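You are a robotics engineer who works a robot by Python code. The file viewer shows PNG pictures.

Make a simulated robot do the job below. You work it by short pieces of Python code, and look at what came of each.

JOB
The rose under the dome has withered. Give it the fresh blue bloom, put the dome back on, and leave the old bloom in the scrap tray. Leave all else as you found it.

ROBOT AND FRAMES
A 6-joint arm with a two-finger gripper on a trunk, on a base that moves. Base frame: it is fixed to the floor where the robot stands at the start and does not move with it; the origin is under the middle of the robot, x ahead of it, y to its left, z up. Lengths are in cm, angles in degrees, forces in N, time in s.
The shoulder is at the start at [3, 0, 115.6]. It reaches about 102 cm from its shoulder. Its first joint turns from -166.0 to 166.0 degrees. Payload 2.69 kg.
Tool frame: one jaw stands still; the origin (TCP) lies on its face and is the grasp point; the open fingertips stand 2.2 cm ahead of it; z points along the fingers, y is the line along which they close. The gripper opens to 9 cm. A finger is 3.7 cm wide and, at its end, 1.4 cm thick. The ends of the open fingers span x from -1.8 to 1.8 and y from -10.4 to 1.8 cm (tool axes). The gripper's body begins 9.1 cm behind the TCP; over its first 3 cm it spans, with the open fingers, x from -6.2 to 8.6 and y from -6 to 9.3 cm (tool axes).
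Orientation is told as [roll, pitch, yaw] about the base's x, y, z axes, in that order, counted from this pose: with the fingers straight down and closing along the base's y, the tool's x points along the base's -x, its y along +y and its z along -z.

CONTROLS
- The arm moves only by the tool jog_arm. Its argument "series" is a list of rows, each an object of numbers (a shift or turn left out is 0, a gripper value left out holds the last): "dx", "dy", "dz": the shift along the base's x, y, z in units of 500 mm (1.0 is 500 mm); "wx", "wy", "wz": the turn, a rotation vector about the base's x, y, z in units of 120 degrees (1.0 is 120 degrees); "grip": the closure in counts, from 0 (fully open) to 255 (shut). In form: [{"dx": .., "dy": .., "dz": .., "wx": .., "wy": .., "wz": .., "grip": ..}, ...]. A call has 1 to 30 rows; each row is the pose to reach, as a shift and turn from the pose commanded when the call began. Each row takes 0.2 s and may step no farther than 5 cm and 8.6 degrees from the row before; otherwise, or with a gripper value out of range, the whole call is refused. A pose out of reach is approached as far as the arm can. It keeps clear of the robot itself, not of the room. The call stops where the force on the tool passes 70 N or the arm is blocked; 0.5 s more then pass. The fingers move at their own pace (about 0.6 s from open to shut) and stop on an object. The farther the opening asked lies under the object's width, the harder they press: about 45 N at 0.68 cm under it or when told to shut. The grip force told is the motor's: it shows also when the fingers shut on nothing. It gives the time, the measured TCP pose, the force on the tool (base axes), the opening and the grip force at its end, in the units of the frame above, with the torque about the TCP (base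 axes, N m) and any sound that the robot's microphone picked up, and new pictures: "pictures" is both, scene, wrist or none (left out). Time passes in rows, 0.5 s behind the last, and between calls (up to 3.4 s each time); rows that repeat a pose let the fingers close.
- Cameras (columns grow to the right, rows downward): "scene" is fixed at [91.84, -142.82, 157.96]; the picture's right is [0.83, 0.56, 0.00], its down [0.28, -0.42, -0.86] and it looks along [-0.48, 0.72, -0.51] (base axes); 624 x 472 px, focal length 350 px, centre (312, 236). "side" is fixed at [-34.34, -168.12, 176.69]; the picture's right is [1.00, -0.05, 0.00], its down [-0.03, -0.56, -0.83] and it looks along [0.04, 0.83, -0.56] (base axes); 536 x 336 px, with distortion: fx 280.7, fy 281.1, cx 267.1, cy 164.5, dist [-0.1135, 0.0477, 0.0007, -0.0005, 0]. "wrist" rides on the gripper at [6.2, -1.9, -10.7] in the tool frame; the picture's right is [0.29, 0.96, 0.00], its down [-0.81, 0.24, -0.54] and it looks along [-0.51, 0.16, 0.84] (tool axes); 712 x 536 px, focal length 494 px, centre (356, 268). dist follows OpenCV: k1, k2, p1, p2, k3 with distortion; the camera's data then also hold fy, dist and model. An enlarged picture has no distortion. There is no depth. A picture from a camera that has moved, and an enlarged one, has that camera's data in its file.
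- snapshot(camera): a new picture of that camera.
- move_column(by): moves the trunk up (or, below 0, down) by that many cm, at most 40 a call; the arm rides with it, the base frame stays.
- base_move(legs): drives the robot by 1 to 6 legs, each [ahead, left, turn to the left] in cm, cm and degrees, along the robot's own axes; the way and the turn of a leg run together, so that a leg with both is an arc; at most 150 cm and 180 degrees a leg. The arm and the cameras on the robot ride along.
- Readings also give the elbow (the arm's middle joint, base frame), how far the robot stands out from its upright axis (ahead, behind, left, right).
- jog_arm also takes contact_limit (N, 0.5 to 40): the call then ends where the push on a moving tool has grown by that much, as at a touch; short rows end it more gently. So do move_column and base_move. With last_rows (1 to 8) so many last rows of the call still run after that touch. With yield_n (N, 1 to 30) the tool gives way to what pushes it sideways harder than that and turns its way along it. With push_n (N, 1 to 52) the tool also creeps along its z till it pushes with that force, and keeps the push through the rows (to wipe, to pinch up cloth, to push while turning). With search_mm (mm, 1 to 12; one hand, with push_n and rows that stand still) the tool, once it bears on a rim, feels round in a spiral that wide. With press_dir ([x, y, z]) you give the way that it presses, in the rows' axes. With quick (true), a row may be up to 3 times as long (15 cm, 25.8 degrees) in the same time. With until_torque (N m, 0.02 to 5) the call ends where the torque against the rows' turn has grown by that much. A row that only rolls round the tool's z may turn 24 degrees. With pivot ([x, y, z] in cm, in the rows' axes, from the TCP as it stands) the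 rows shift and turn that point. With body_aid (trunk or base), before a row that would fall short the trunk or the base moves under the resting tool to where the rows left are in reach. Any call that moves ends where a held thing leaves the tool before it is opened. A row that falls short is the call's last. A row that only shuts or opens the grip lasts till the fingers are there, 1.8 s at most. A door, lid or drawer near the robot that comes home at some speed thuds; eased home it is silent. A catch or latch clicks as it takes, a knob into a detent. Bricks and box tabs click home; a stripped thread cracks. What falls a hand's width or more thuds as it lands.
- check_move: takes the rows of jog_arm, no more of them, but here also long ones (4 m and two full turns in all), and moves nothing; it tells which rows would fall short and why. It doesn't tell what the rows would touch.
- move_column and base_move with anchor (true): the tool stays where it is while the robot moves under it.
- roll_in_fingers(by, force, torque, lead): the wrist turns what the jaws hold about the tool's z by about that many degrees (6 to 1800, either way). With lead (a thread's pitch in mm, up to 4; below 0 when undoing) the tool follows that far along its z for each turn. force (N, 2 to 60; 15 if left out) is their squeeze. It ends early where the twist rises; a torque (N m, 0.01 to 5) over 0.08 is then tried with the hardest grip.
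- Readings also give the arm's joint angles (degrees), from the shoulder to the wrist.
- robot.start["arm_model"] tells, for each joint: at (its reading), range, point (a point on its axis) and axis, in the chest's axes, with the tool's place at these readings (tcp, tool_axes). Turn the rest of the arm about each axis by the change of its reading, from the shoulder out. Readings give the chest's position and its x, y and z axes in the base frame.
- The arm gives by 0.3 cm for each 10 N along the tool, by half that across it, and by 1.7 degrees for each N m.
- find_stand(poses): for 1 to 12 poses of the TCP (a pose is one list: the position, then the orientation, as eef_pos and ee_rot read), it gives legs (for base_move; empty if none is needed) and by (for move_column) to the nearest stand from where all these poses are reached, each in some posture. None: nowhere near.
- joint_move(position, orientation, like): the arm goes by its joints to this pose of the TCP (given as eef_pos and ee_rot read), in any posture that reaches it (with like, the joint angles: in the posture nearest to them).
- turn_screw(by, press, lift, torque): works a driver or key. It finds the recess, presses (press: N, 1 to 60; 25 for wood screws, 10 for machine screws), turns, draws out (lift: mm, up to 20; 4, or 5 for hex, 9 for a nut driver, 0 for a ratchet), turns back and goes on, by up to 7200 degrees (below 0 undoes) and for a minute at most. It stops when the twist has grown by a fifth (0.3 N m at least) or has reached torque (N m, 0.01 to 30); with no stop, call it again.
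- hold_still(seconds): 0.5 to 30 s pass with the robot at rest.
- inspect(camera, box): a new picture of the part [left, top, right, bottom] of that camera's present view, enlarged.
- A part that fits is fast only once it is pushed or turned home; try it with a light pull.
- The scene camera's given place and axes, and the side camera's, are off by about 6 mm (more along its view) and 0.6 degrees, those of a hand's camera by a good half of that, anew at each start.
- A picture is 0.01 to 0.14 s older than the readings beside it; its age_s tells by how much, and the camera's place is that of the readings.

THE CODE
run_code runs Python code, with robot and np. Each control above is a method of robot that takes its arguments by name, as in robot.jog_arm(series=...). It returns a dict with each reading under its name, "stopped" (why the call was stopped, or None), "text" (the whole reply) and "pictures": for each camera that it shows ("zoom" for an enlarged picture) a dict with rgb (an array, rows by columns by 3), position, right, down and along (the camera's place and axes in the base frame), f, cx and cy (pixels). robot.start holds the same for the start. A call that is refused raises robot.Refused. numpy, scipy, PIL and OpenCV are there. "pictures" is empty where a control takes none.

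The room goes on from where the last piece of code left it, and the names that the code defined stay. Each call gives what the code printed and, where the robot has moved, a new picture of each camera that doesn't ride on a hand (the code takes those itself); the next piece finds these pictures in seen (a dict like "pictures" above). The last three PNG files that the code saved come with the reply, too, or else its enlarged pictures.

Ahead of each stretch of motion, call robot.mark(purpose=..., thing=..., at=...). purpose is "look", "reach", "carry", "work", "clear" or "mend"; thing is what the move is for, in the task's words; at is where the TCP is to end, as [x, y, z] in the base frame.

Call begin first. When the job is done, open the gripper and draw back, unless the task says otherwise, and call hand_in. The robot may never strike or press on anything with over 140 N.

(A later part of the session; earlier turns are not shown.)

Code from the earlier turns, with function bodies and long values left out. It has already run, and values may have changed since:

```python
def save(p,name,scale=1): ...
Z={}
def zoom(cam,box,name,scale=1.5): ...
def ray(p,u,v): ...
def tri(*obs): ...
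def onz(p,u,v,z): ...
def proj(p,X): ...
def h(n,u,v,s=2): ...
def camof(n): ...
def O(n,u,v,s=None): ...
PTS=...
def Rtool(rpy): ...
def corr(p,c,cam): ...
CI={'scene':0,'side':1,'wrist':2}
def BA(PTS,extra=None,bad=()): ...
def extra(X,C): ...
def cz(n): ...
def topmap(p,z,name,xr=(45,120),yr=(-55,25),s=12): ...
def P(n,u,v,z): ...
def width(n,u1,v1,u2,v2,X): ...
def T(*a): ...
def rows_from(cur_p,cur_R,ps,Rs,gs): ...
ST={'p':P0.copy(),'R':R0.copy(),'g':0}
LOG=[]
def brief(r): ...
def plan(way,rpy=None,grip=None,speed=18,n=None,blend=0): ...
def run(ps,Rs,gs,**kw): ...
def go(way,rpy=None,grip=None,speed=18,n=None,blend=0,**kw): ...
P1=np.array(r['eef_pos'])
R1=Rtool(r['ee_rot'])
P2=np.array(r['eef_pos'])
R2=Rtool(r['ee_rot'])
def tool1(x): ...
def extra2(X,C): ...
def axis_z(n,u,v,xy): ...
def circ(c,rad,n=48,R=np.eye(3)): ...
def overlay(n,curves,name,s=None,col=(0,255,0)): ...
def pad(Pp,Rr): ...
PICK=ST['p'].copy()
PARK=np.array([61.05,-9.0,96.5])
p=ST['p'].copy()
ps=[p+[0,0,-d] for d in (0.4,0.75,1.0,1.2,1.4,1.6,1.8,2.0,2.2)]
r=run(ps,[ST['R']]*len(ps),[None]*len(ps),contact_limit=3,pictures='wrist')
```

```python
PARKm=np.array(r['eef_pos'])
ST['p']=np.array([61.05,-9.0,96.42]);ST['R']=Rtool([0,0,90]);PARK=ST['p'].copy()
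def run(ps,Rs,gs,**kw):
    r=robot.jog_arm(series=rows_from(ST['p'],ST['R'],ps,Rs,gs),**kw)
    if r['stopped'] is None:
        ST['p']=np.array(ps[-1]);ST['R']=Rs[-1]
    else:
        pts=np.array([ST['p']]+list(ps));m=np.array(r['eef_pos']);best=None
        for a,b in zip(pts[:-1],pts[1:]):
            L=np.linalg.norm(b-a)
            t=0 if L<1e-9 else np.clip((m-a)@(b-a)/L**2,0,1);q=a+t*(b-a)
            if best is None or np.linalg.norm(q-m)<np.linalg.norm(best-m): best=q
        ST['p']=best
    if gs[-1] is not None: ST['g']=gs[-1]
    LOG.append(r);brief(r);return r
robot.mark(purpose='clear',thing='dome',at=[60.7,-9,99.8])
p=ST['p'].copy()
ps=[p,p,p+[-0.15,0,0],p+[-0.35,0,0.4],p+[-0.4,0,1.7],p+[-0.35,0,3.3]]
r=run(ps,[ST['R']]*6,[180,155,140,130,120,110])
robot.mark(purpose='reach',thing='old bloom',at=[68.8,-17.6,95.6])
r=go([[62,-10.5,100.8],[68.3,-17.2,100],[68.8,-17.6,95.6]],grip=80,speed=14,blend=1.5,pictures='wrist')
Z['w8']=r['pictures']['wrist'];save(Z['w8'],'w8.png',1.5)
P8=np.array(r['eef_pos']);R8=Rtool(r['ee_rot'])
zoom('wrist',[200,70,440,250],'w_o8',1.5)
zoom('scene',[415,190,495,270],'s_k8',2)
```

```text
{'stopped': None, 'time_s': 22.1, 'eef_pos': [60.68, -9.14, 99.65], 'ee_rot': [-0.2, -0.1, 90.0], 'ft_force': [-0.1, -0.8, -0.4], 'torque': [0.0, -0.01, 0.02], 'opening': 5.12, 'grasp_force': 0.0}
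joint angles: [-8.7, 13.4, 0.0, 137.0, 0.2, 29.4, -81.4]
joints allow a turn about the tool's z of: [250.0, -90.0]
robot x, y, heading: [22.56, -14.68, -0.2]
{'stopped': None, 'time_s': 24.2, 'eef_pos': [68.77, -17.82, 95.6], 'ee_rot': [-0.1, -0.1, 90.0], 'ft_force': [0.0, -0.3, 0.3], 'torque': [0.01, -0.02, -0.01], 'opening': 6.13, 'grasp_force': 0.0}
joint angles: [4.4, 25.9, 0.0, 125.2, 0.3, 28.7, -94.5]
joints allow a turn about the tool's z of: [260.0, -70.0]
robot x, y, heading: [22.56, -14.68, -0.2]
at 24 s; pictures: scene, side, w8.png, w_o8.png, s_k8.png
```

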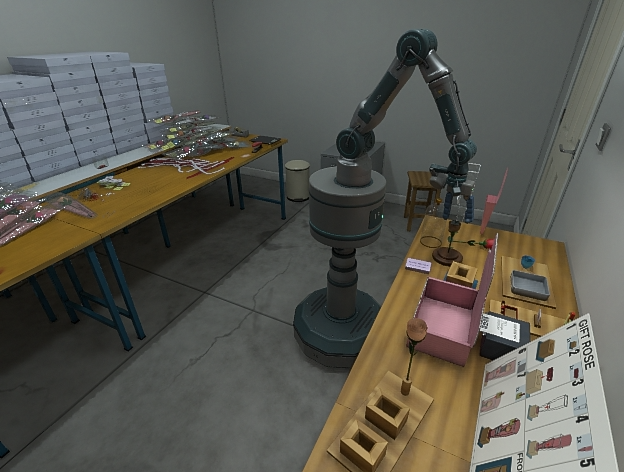

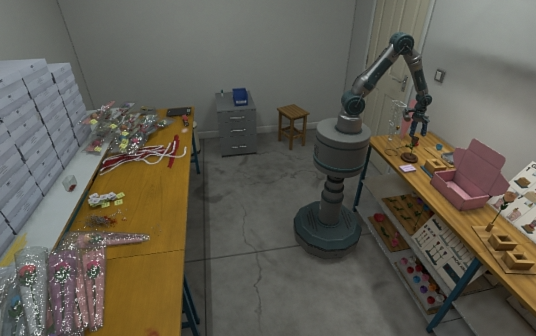

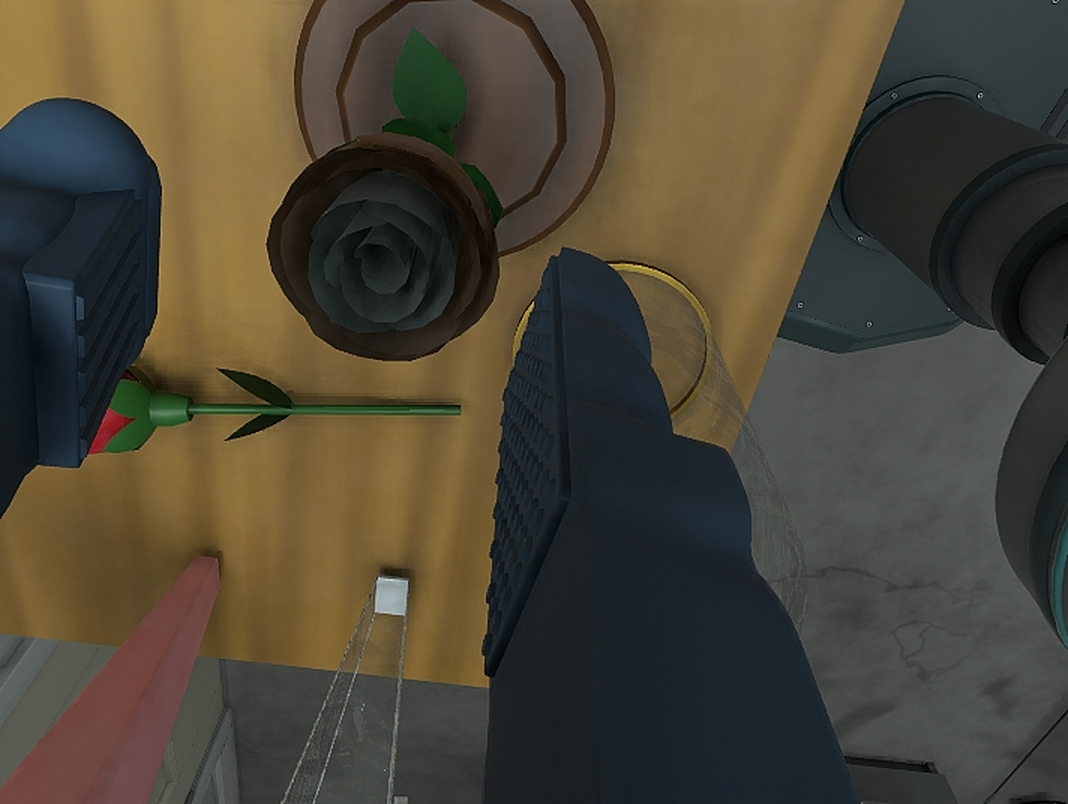

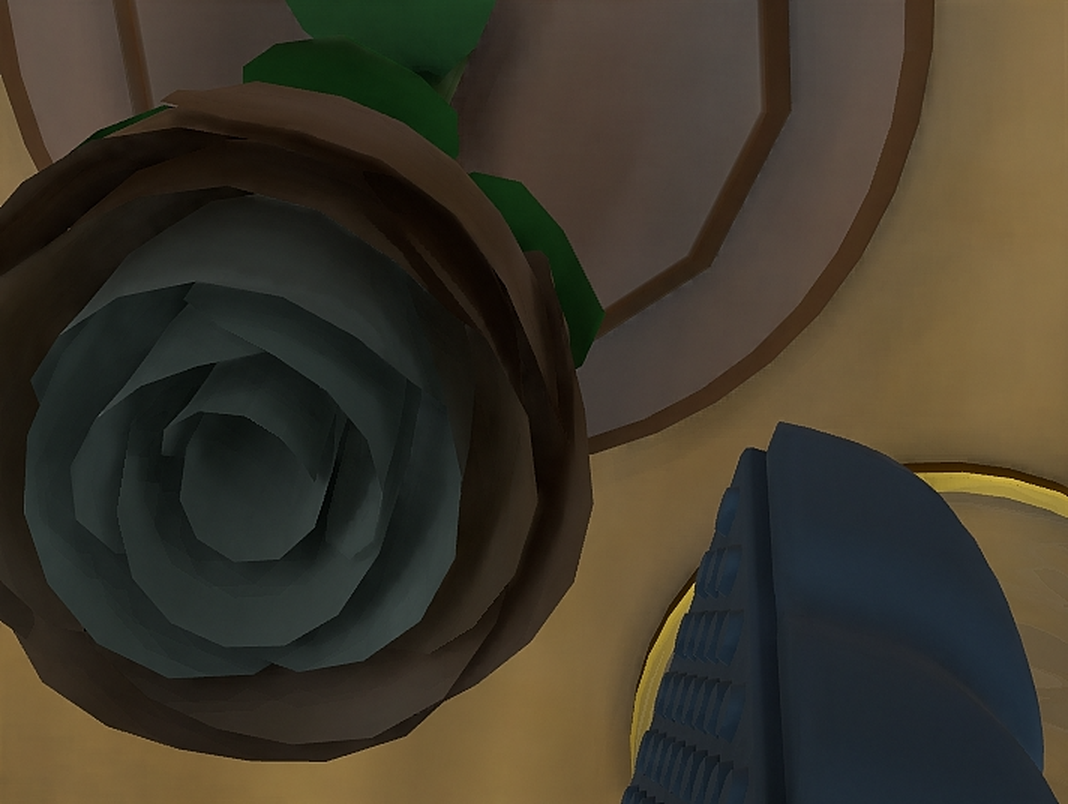

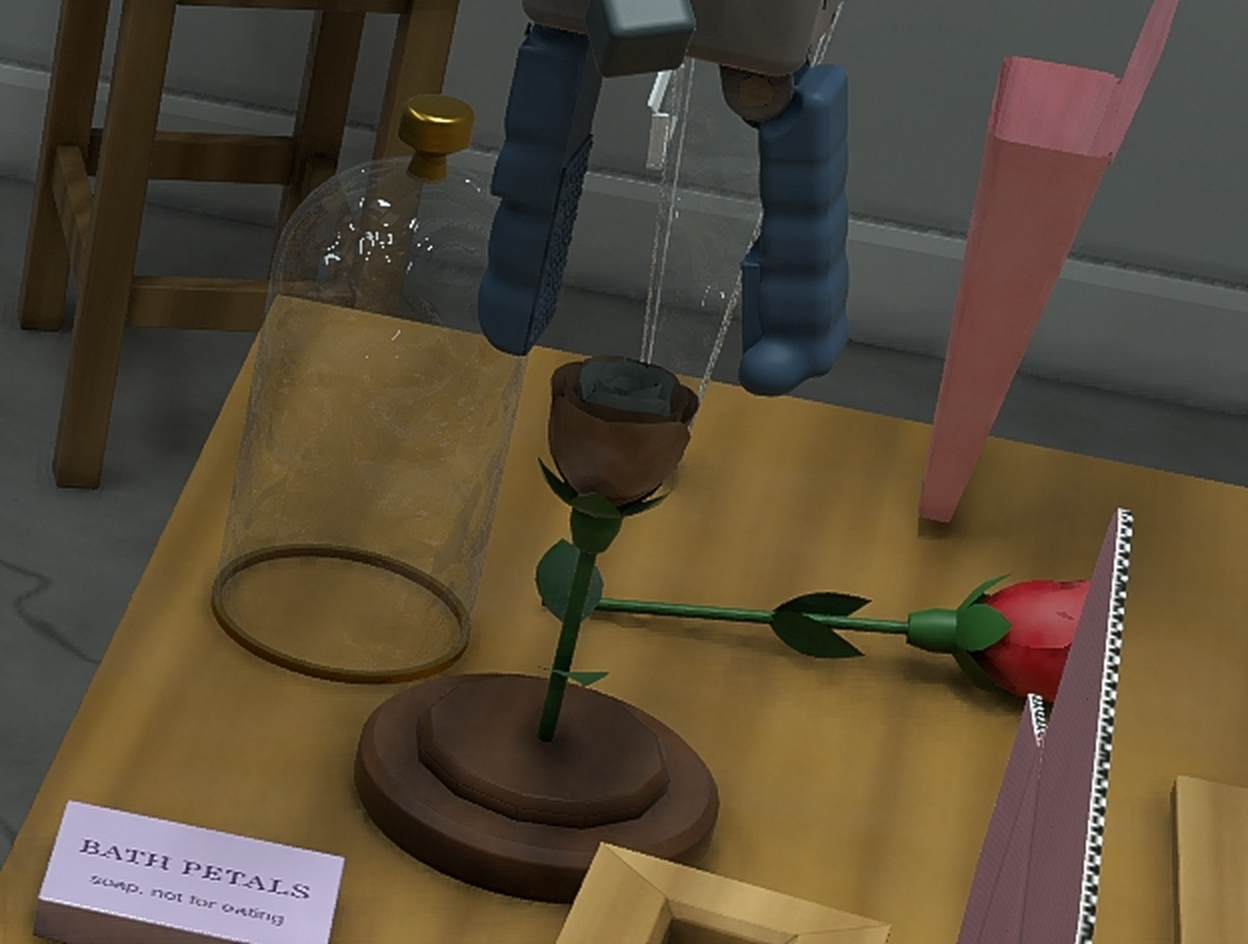

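```python
PTS['redend']+= [O('w8',460,410)]
PTS['knob']+=[O('w3',426,351)]
PTS['oldc']=[O('w_o8',250,488),O('s_old',462,243,1.5),O('d_old',440,122,1.5)]
PTS['leaftip']=[O('w8',414,28),O('s_k8',609,674),O('d_old',439,455,1.5),O('w3',467,23)]
PTS['boardFL']+=[O('w5',89,238),O('w4',49,264)]
PTS['footc']=[O('w8',392,596),O('w3',421,556),O('w2',440,434),O('w_a',698,297),O('d_dome',187,263)]
C,X,s=BA(PTS,extra2,bad=('pinktop','oldtop','bluetop','bluefoot','tipR'))
print(C,s.cost)
for k in ('tabFL','knob','neck','stemfoot','calyxbot','oldtop','oldc','leaftip','bluetop','bluefoot','boardFL','redend','footc'):
    e=[np.round((proj(corr(Z[n],C[CI[camof(n)]],camof(n)),X[k])-[u,v]),1).tolist() for n,u,v in PTS[k]]
    print(k,X[k],e)
for k in ('fpTN','fpBN','fpTF'): print(k,R1.T@(X[k]-P1),R2.T@(X[k+'2']-P2))
K=np.array([X['calyxbot'][0],X['calyxbot'][1],0])
cur=[circ(K+[0,0,92.1],2.2),circ(K+[0,0,90.5],2.15),circ(K+[0,0,88.2],0.8),circ(K+[0,0,78.95],3.95),[K+[0,0,79],K+[0,0,93]]]
overlay('w8',cur,'o1.png');overlay('s_old',cur,'o2.png',1.5);overlay('d_old',cur,'o3.png',1.5)
```

```text
[[ 0.66 -0.55 -0.66 -1.03  0.11  0.28]
 [ 0.72 -0.46  0.43  0.3   0.16 -0.35]
 [ 0.15 -0.01  0.56  0.1  -0.01 -0.31]] 41.76840233506348
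tabFL [51.84 14.54 75.86] [[-0.0, 0.6], [-0.2, -0.5], [-0.6, 0.2], [0.4, -0.1]]
knob [ 71.56 -17.57  98.41] [[1.4, 0.6], [0.6, 0.2], [-0.3, -0.2], [2.0, 0.9]]
neck [ 71.6  -17.65  96.08] [[0.0, -0.1], [-0.0, 0.1]]
stemfoot [ 71.56 -17.62  78.94] [[0.8, -0.7], [-0.3, 0.4]]
calyxbot [ 71.6  -17.57  86.29] [[-0.1, 0.2], [0.0, -0.1]]
oldtop [ 71.5  -17.51  92.4 ] [[-0.2, 0.6], [0.0, -0.3]]
oldc [ 71.41 -17.7   92.69] [[0.9, -0.1], [2.9, -3.7], [-0.0, 1.9]]
leaftip [ 72.87 -20.58  83.23] [[-1.7, -0.5], [-10.9, 3.4], [1.3, -3.3], [0.8, 0.7]]
bluetop [98.25 -8.6  80.97] [[-0.3, 1.0], [0.0, -0.6]]
bluefoot [98.58 -8.54 76.64] [[-0.2, 0.6], [0.0, -0.3]]
boardFL [89.48 -4.87 76.73] [[0.0, 0.1], [-0.1, -0.1], [0.0, -0.1], [-1.3, 0.0], [1.5, -0.1]]
redend [68.15 -4.21 76.28] [[0.2, -0.2], [-0.1, -0.5], [0.1, -0.5], [-0.2, 0.5]]
footc [68.9   8.15 77.14] [[-0.2, -0.0], [1.1, 0.7], [-0.7, -0.5], [0.3, -0.6], [0.7, 0.0]]
fpTN [ 1.43  0.14 -4.59] [ 1.41  0.1  -4.51]
fpBN [1.45 0.18 2.04] [1.43 0.12 2.03]
fpTF [-1.44  0.12 -4.59] [-1.43  0.05 -4.53]
at 24 s; pictures: o1.png, o2.png, o3.png
```

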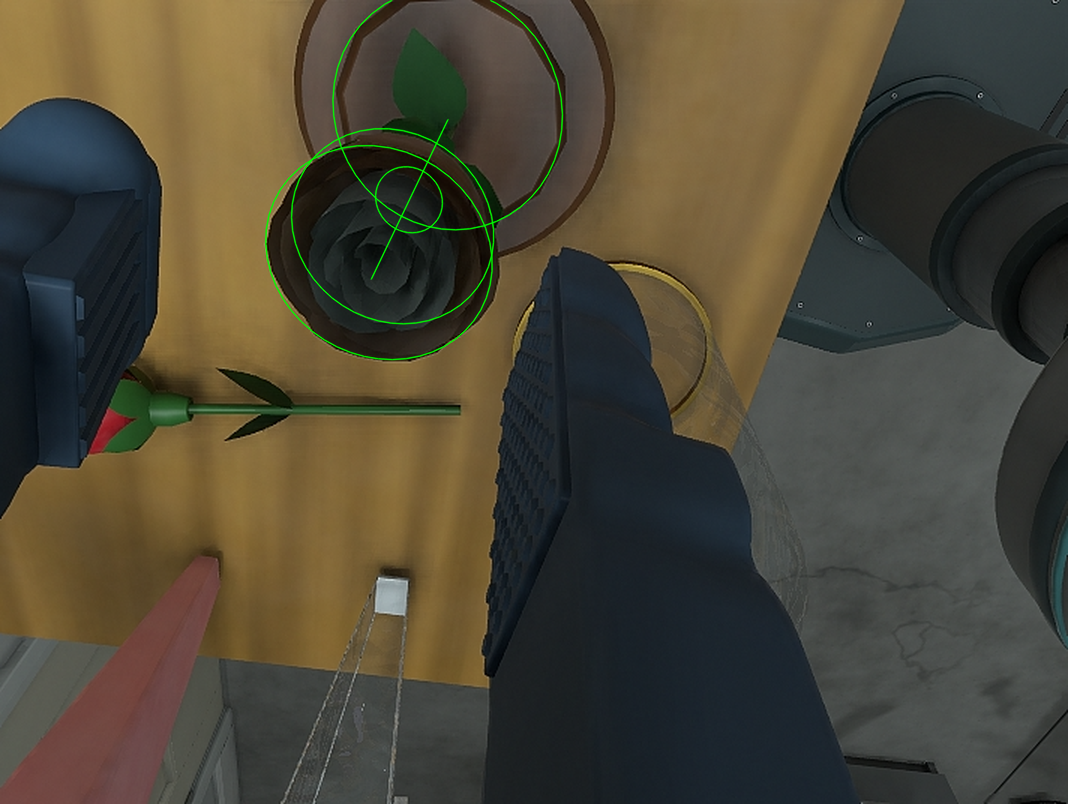

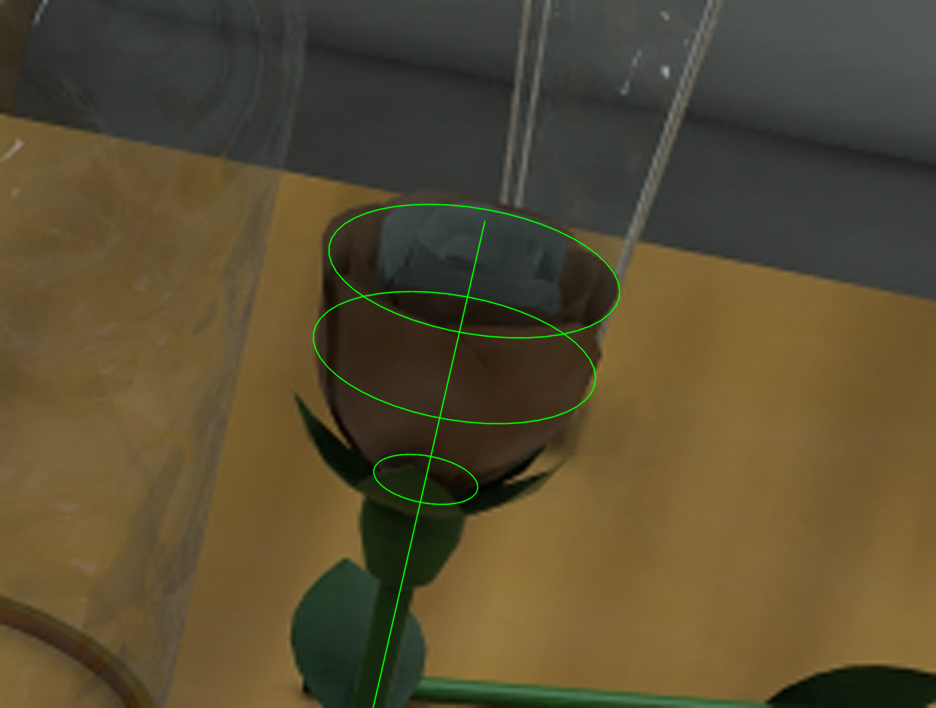

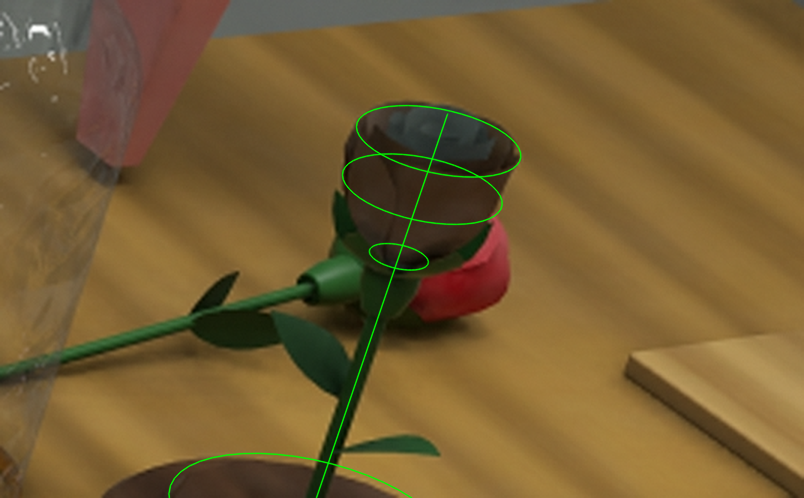

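```python
robot.mark(purpose='reach',thing='old bloom',at=[69.35,-17.6,91.7])
ps=[[68.85,-17.55,95.0],[68.95,-17.5,93.9],[69.0,-17.5,92.8],[69.05,-17.5,92.0],[69.2,-17.5,91.7],[69.36,-17.5,91.7]]+[[69.38,-17.5,91.7]]*5
gs=[80,80,85,90,100,112,122,130,138,138,138]
r=run([np.array(p) for p in ps],[ST['R']]*len(ps),gs,pictures='wrist')
Z['w9']=r['pictures']['wrist'];save(Z['w9'],'w9.png',1.5)
zoom('scene',[425,200,485,265],'s_k9',2)
```

```text
{'stopped': None, 'time_s': 26.9, 'eef_pos': [69.35, -17.61, 91.88], 'ee_rot': [0.2, 0.0, 89.8], 'ft_force': [-3.1, 0.2, 0.3], 'torque': [0.0, 0.05, -0.01], 'opening': 4.24, 'grasp_force': 7.0}
mean force: [-2.69, 0.08, 1.01]
joint angles: [4.1, 31.3, 0.0, 124.1, 0.1, 24.6, -94.0]
joints allow a turn about the tool's z of: [260.0, -80.0]
robot x, y, heading: [22.56, -14.68, -0.2]
heard: pop
at 27 s; pictures: scene, side, w9.png, s_k9.png
```

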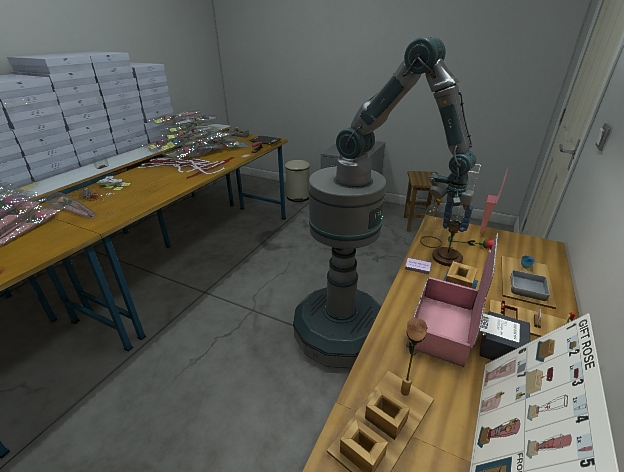

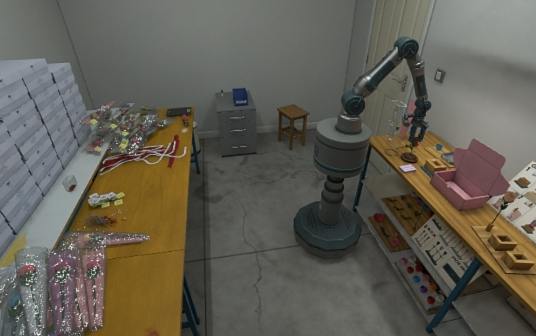

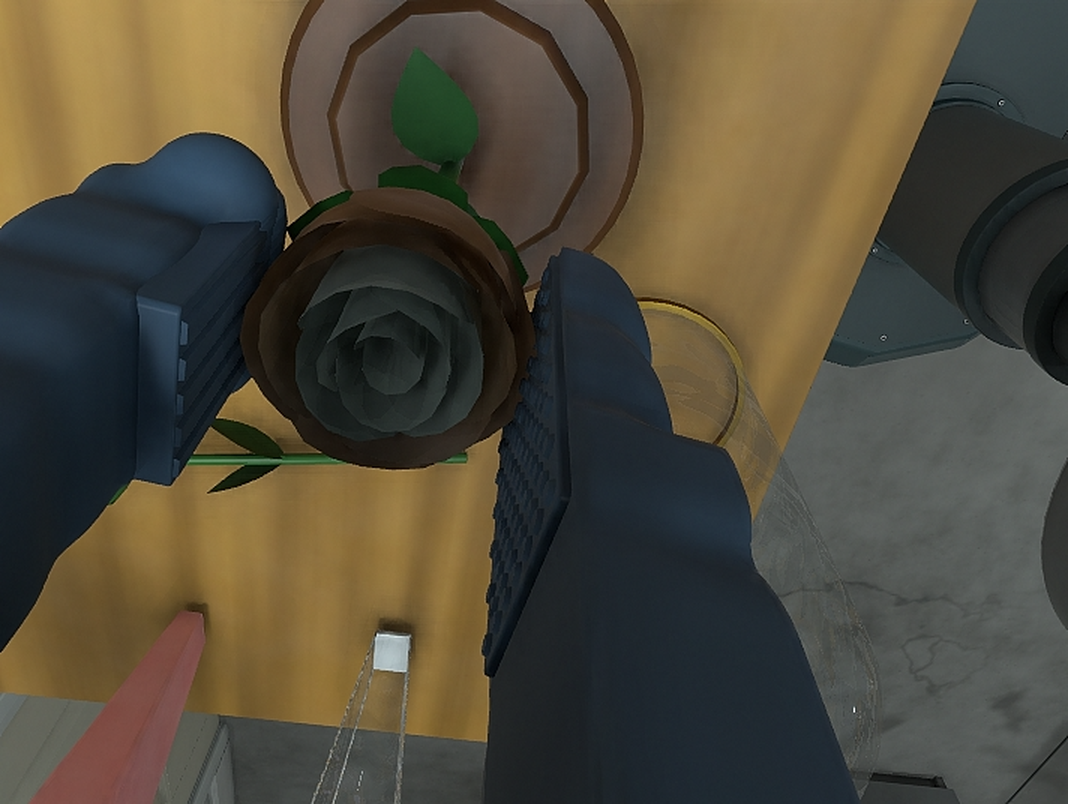

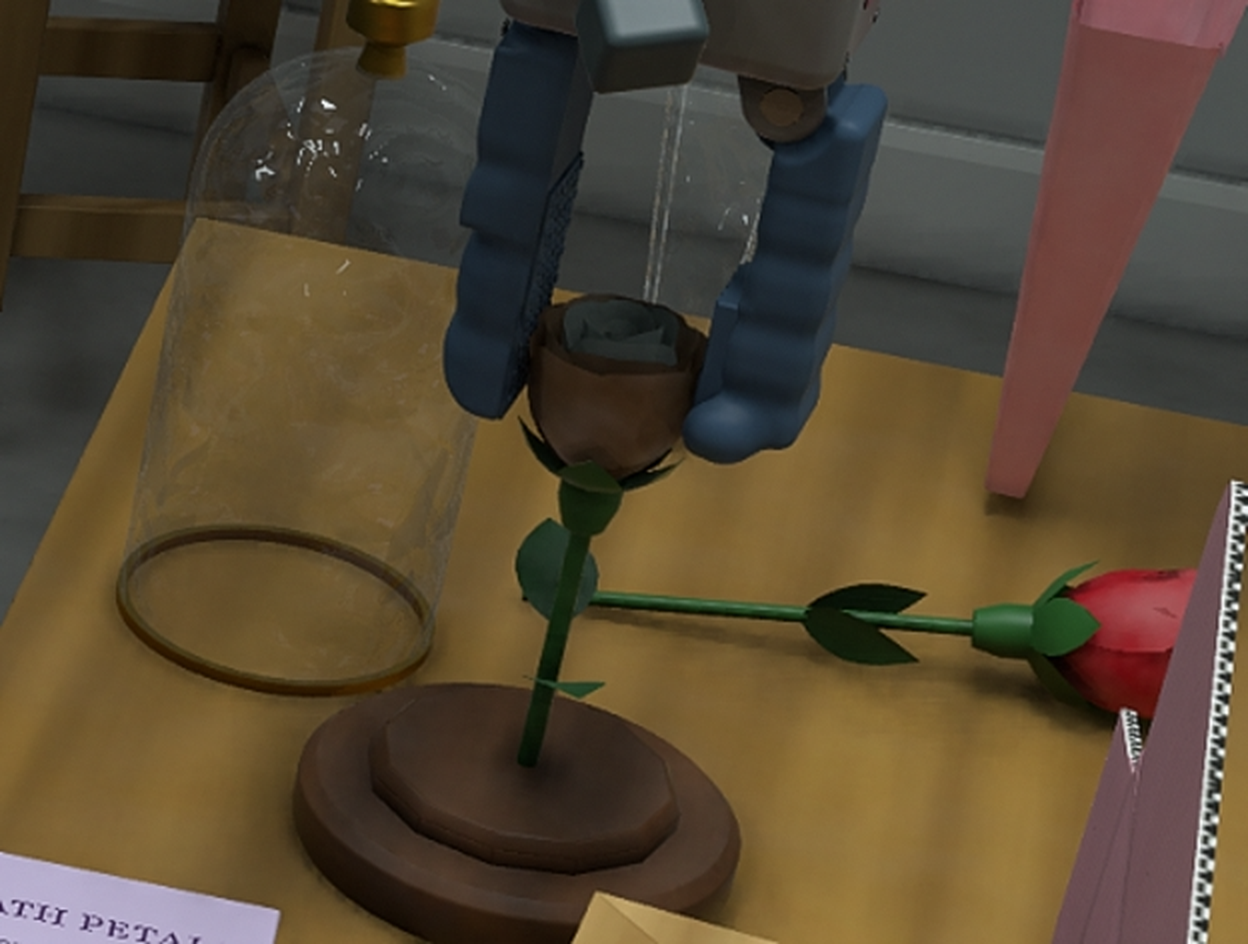

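```python
OLDGRIP=np.array(r['eef_pos'])
robot.mark(purpose='work',thing='old bloom',at=[69.3,-17.6,95.0])
p=ST['p'].copy()
ps=[p+d for d in np.array([[-0.05,0,0.15],[-0.08,0,0.45],[-0.08,0,0.9],[-0.08,0,1.5],[-0.08,0,2.2],[-0.08,0,2.9],[-0.08,0,3.3]])]
r=run(ps,[ST['R']]*len(ps),[None]*len(ps),contact_limit=12,pictures='wrist')
Z['w10']=r['pictures']['wrist'];save(Z['w10'],'w10.png',1.5)
P10=np.array(r['eef_pos']);R10=Rtool(r['ee_rot'])
zoom('scene',[425,200,485,265],'s_k10',2)
zoom('side',[392,122,436,166],'d_k10',2)
```

```text
{'stopped': None, 'time_s': 28.9, 'eef_pos': [69.34, -17.63, 95.11], 'ee_rot': [0.0, 0.0, 89.8], 'ft_force': [0.3, -0.6, 0.0], 'torque': [-0.03, 0.0, 0.0], 'opening': 4.24, 'grasp_force': 6.7}
joint angles: [4.1, 27.0, 0.0, 124.3, 0.1, 28.6, -94.0]
joints allow a turn about the tool's z of: [260.0, -80.0]
robot x, y, heading: [22.56, -14.68, -0.2]
at 29 s; pictures: scene, side, w10.png, s_k10.png, d_k10.png
```

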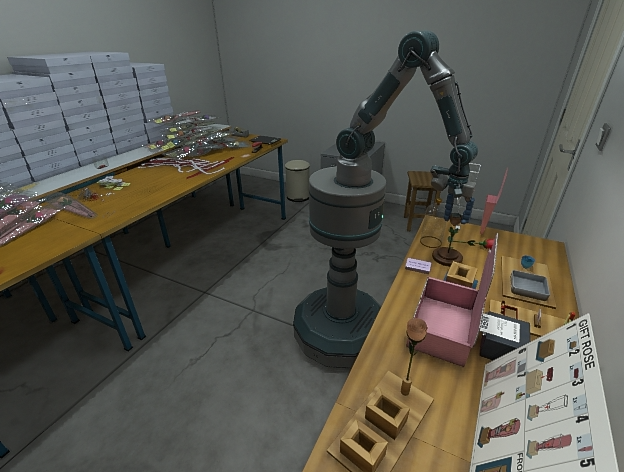

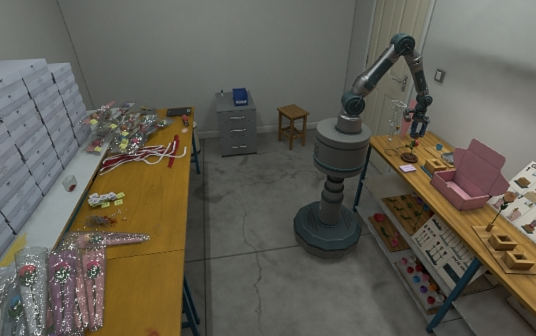

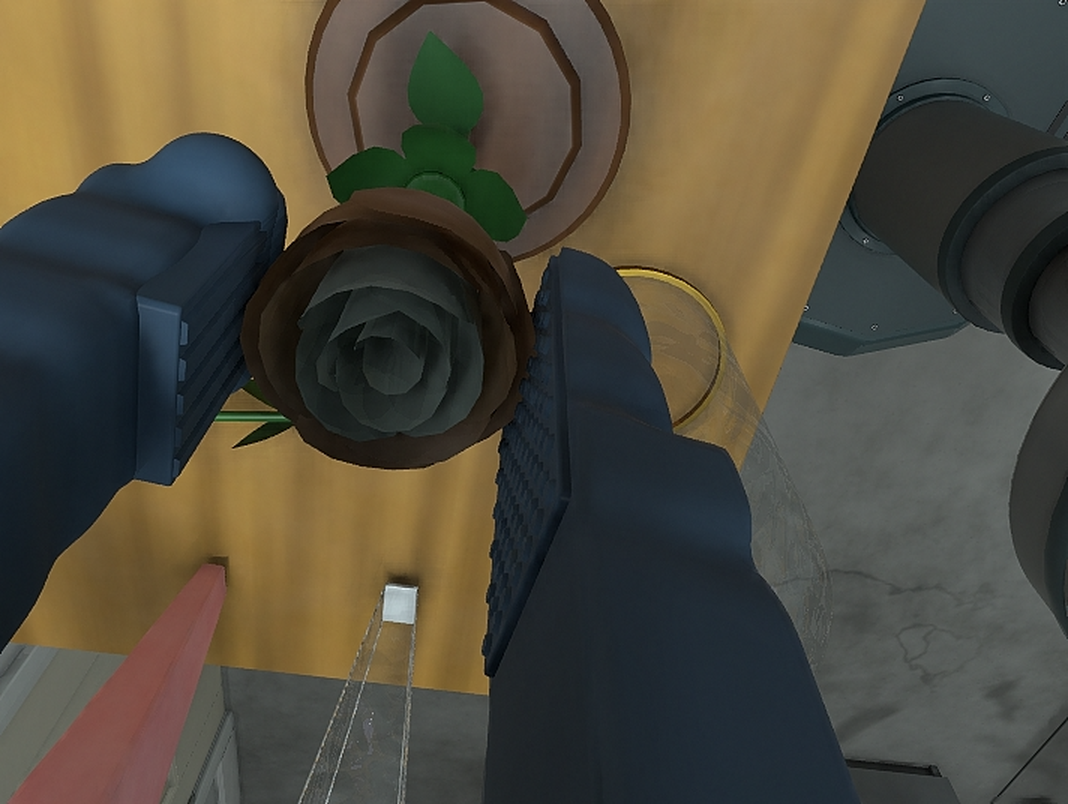

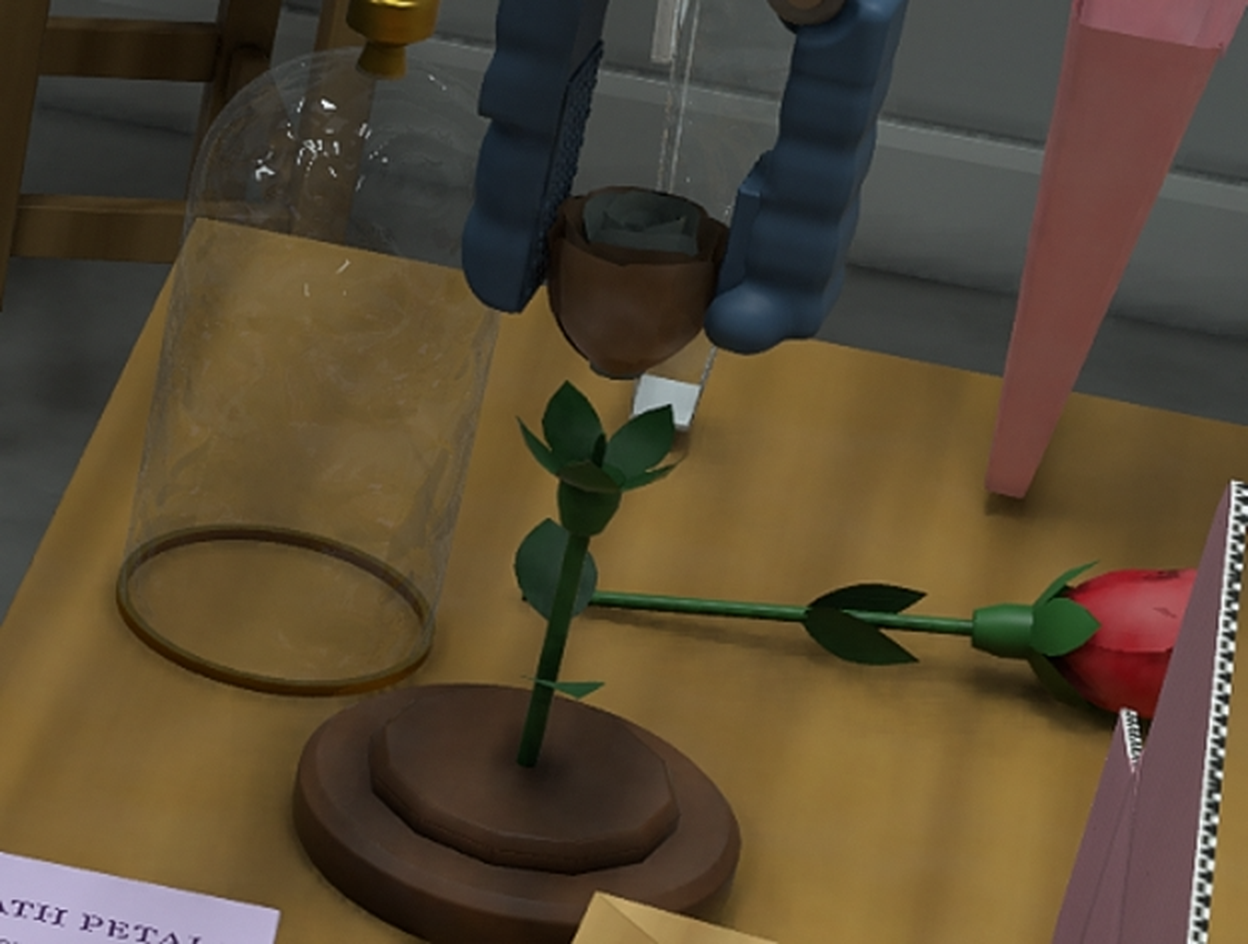

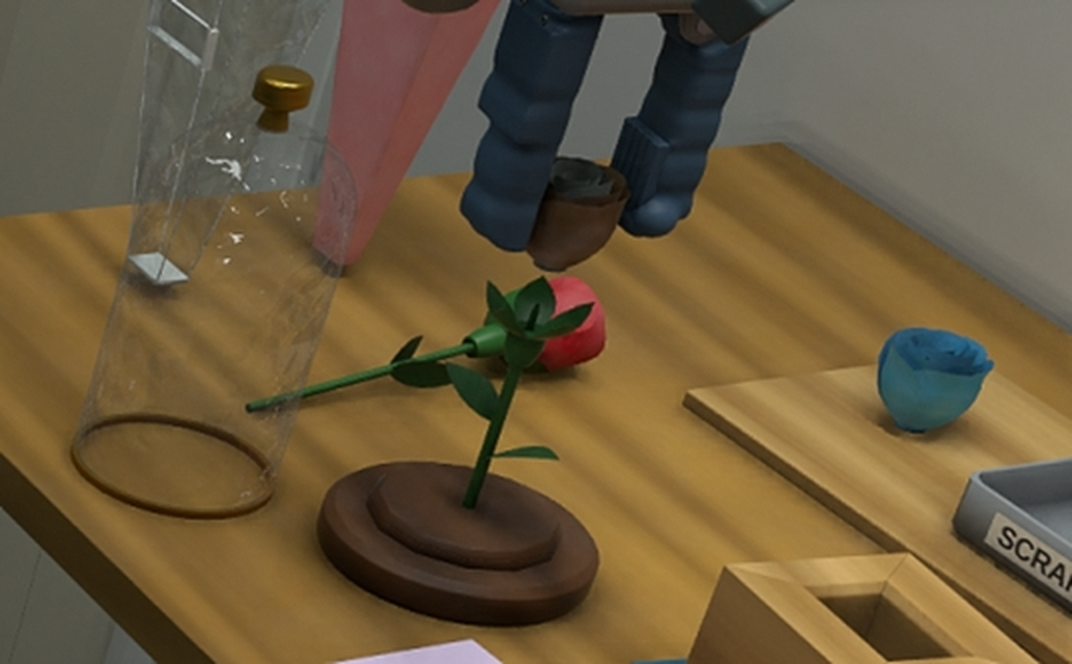

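```python
zoom('scene',[440,208,470,238],'s_peg',1.5)
zoom('side',[402,132,426,150],'d_peg',1.5)
zoom('wrist',[140,100,400,330],'w_old10',1.5)
tc=[P('s_tray',*uv,79.8) for uv in [(423,360),(815,432),(857,648),(433,555)]];print(np.array(tc),np.mean(tc,0))
rr=rows_from(ST['p'],ST['R'],[[98.2,-21.3,90],[98.2,-21.3,80.5],[95.8,-8.6,86],[96.2,-8.6,80.4]],[ST['R']]*4,[None]*4)
print(robot.check_move(series=rr)['text'])
```

```text
[[ 94.65 -18.2   79.8 ]
 [104.94 -15.73  79.8 ]
 [106.79 -26.24  79.8 ]
 [ 96.35 -28.28  79.8 ]] [100.68 -22.11  79.8 ]
every row is in reach
at 29 s; pictures: scene, side, s_peg.png, d_peg.png, w_old10.png
```

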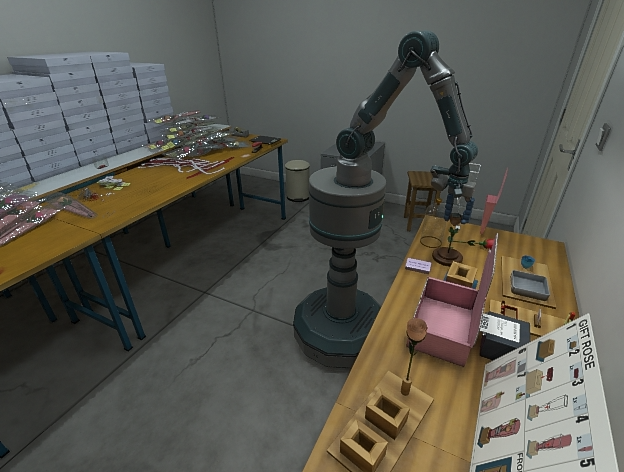

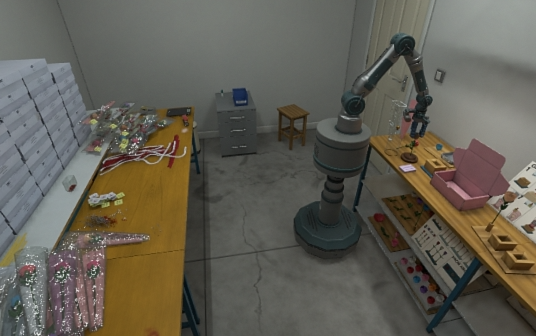

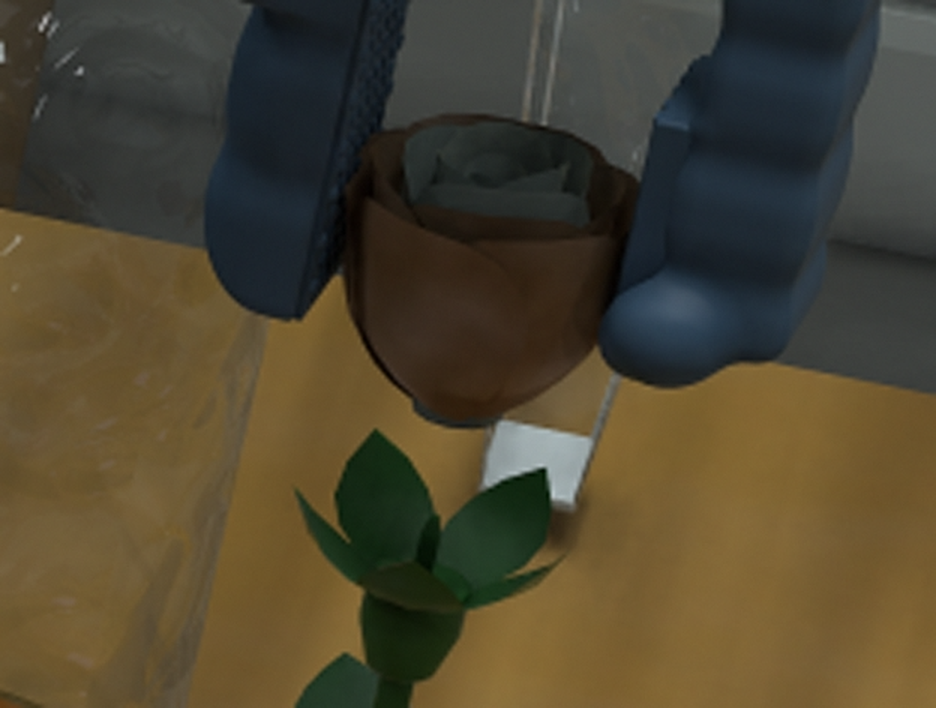

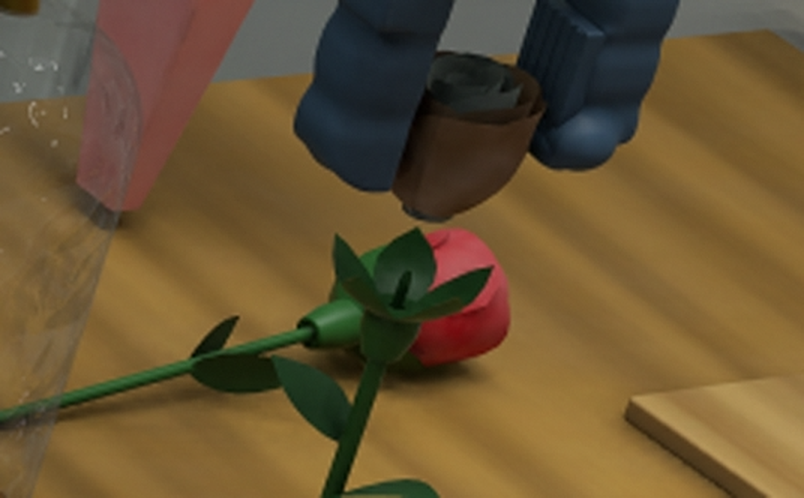

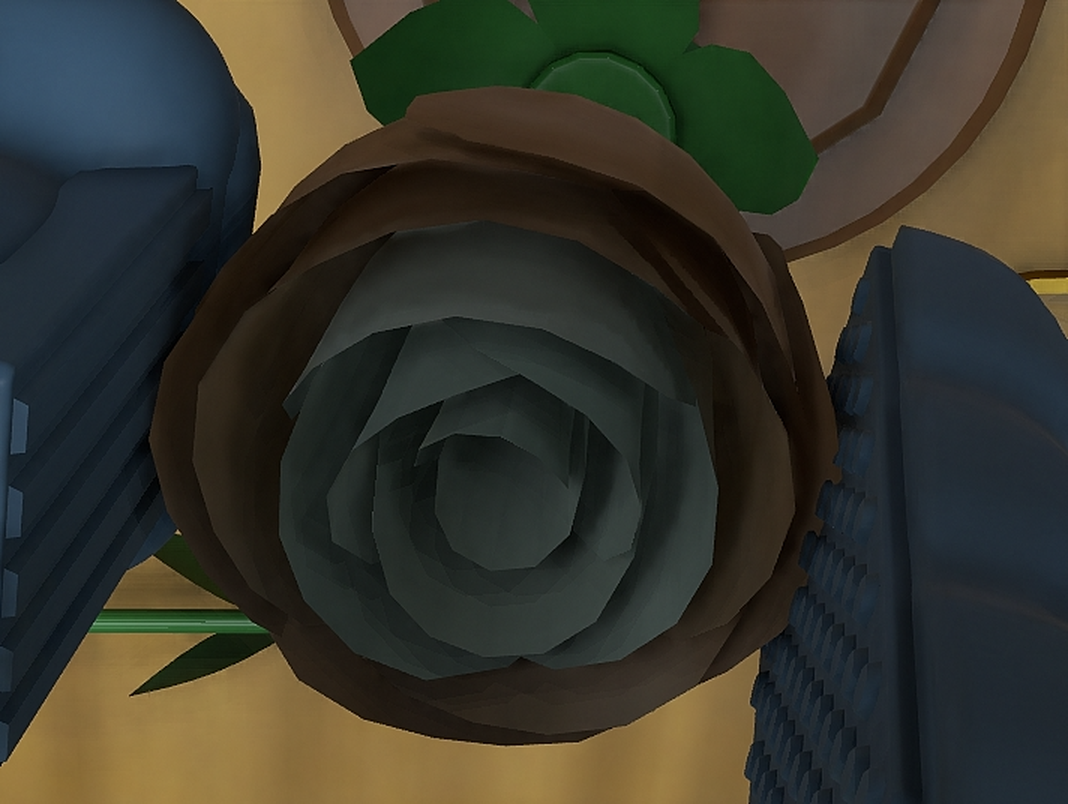

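```python
print('peg tip',T(('s_peg',433,520,1.5),('d_peg',407,274,1.5)))
print('old foot',T(('s_peg',459,403,1.5),('d_peg',431,207,1.5)))
robot.mark(purpose='carry',thing='old bloom',at=[98.2,-21.8,81.0])
r=go([[72,-17.9,96.5],[96.5,-21.6,91],[98.2,-21.8,87],[98.2,-21.8,82.3]],speed=16,blend=3,pictures='wrist')
Z['w11']=r['pictures']['wrist'];save(Z['w11'],'w11.png',1.5)
zoom('scene',[490,230,570,310],'s_t11',2)
zoom('side',[420,125,470,170],'d_t11',2)
```

```text
Traceback (most recent call last):
  File "code25", line 2, in <module>
    print('peg tip',T(('s_peg',433,520,1.5),('d_peg',407,274,1.5)))
                    ~^^^^^^^^^^^^^^^^^^^^^^^^^^^^^^^^^^^^^^^^^^^^^
  File "code9", line 4, in T
    for n,u,v in a:
        ^^^^^
ValueError: too many values to unpack (expected 3)
at 29 s; pictures: none, as the robot has not moved
```

```python
def T(*a): 
    obs=[]
    for t in a:
        n,uu,vv=O(*t);obs.append((cz(n),uu,vv))
    return tri(*obs)
print('peg tip',T(('s_peg',433,520,1.5),('d_peg',407,274,1.5)))
print('old foot',T(('s_peg',459,403,1.5),('d_peg',431,207,1.5)))
robot.mark(purpose='carry',thing='old bloom',at=[98.2,-21.8,81.0])
r=go([[72,-17.9,96.5],[96.5,-21.6,91],[98.2,-21.8,87],[98.2,-21.8,82.3]],speed=16,blend=3,pictures='wrist')
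Z['w11']=r['pictures']['wrist'];save(Z['w11'],'w11.png',1.5)
zoom('scene',[490,230,570,310],'s_t11',2)
zoom('side',[420,125,470,170],'d_t11',2)
```

```text
peg tip (array([ 71.54, -17.61,  89.15]), [0.03, 0.03])
old foot (array([ 71.55, -17.67,  91.4 ]), [0.01, 0.01])
{'stopped': None, 'time_s': 33.3, 'eef_pos': [98.2, -21.87, 82.51], 'ee_rot': [0.0, -0.1, 89.8], 'ft_force': [1.0, 0.1, -0.6], 'torque': [0.01, 0.0, -0.03], 'opening': 4.24, 'grasp_force': 7.0}
joint angles: [5.8, 71.2, 0.0, 54.1, 0.1, 54.5, -95.7]
joints allow a turn about the tool's z of: [260.0, -70.0]
robot x, y, heading: [22.56, -14.68, -0.2]
at 33 s; pictures: scene, side, w11.png, s_t11.png, d_t11.png
```

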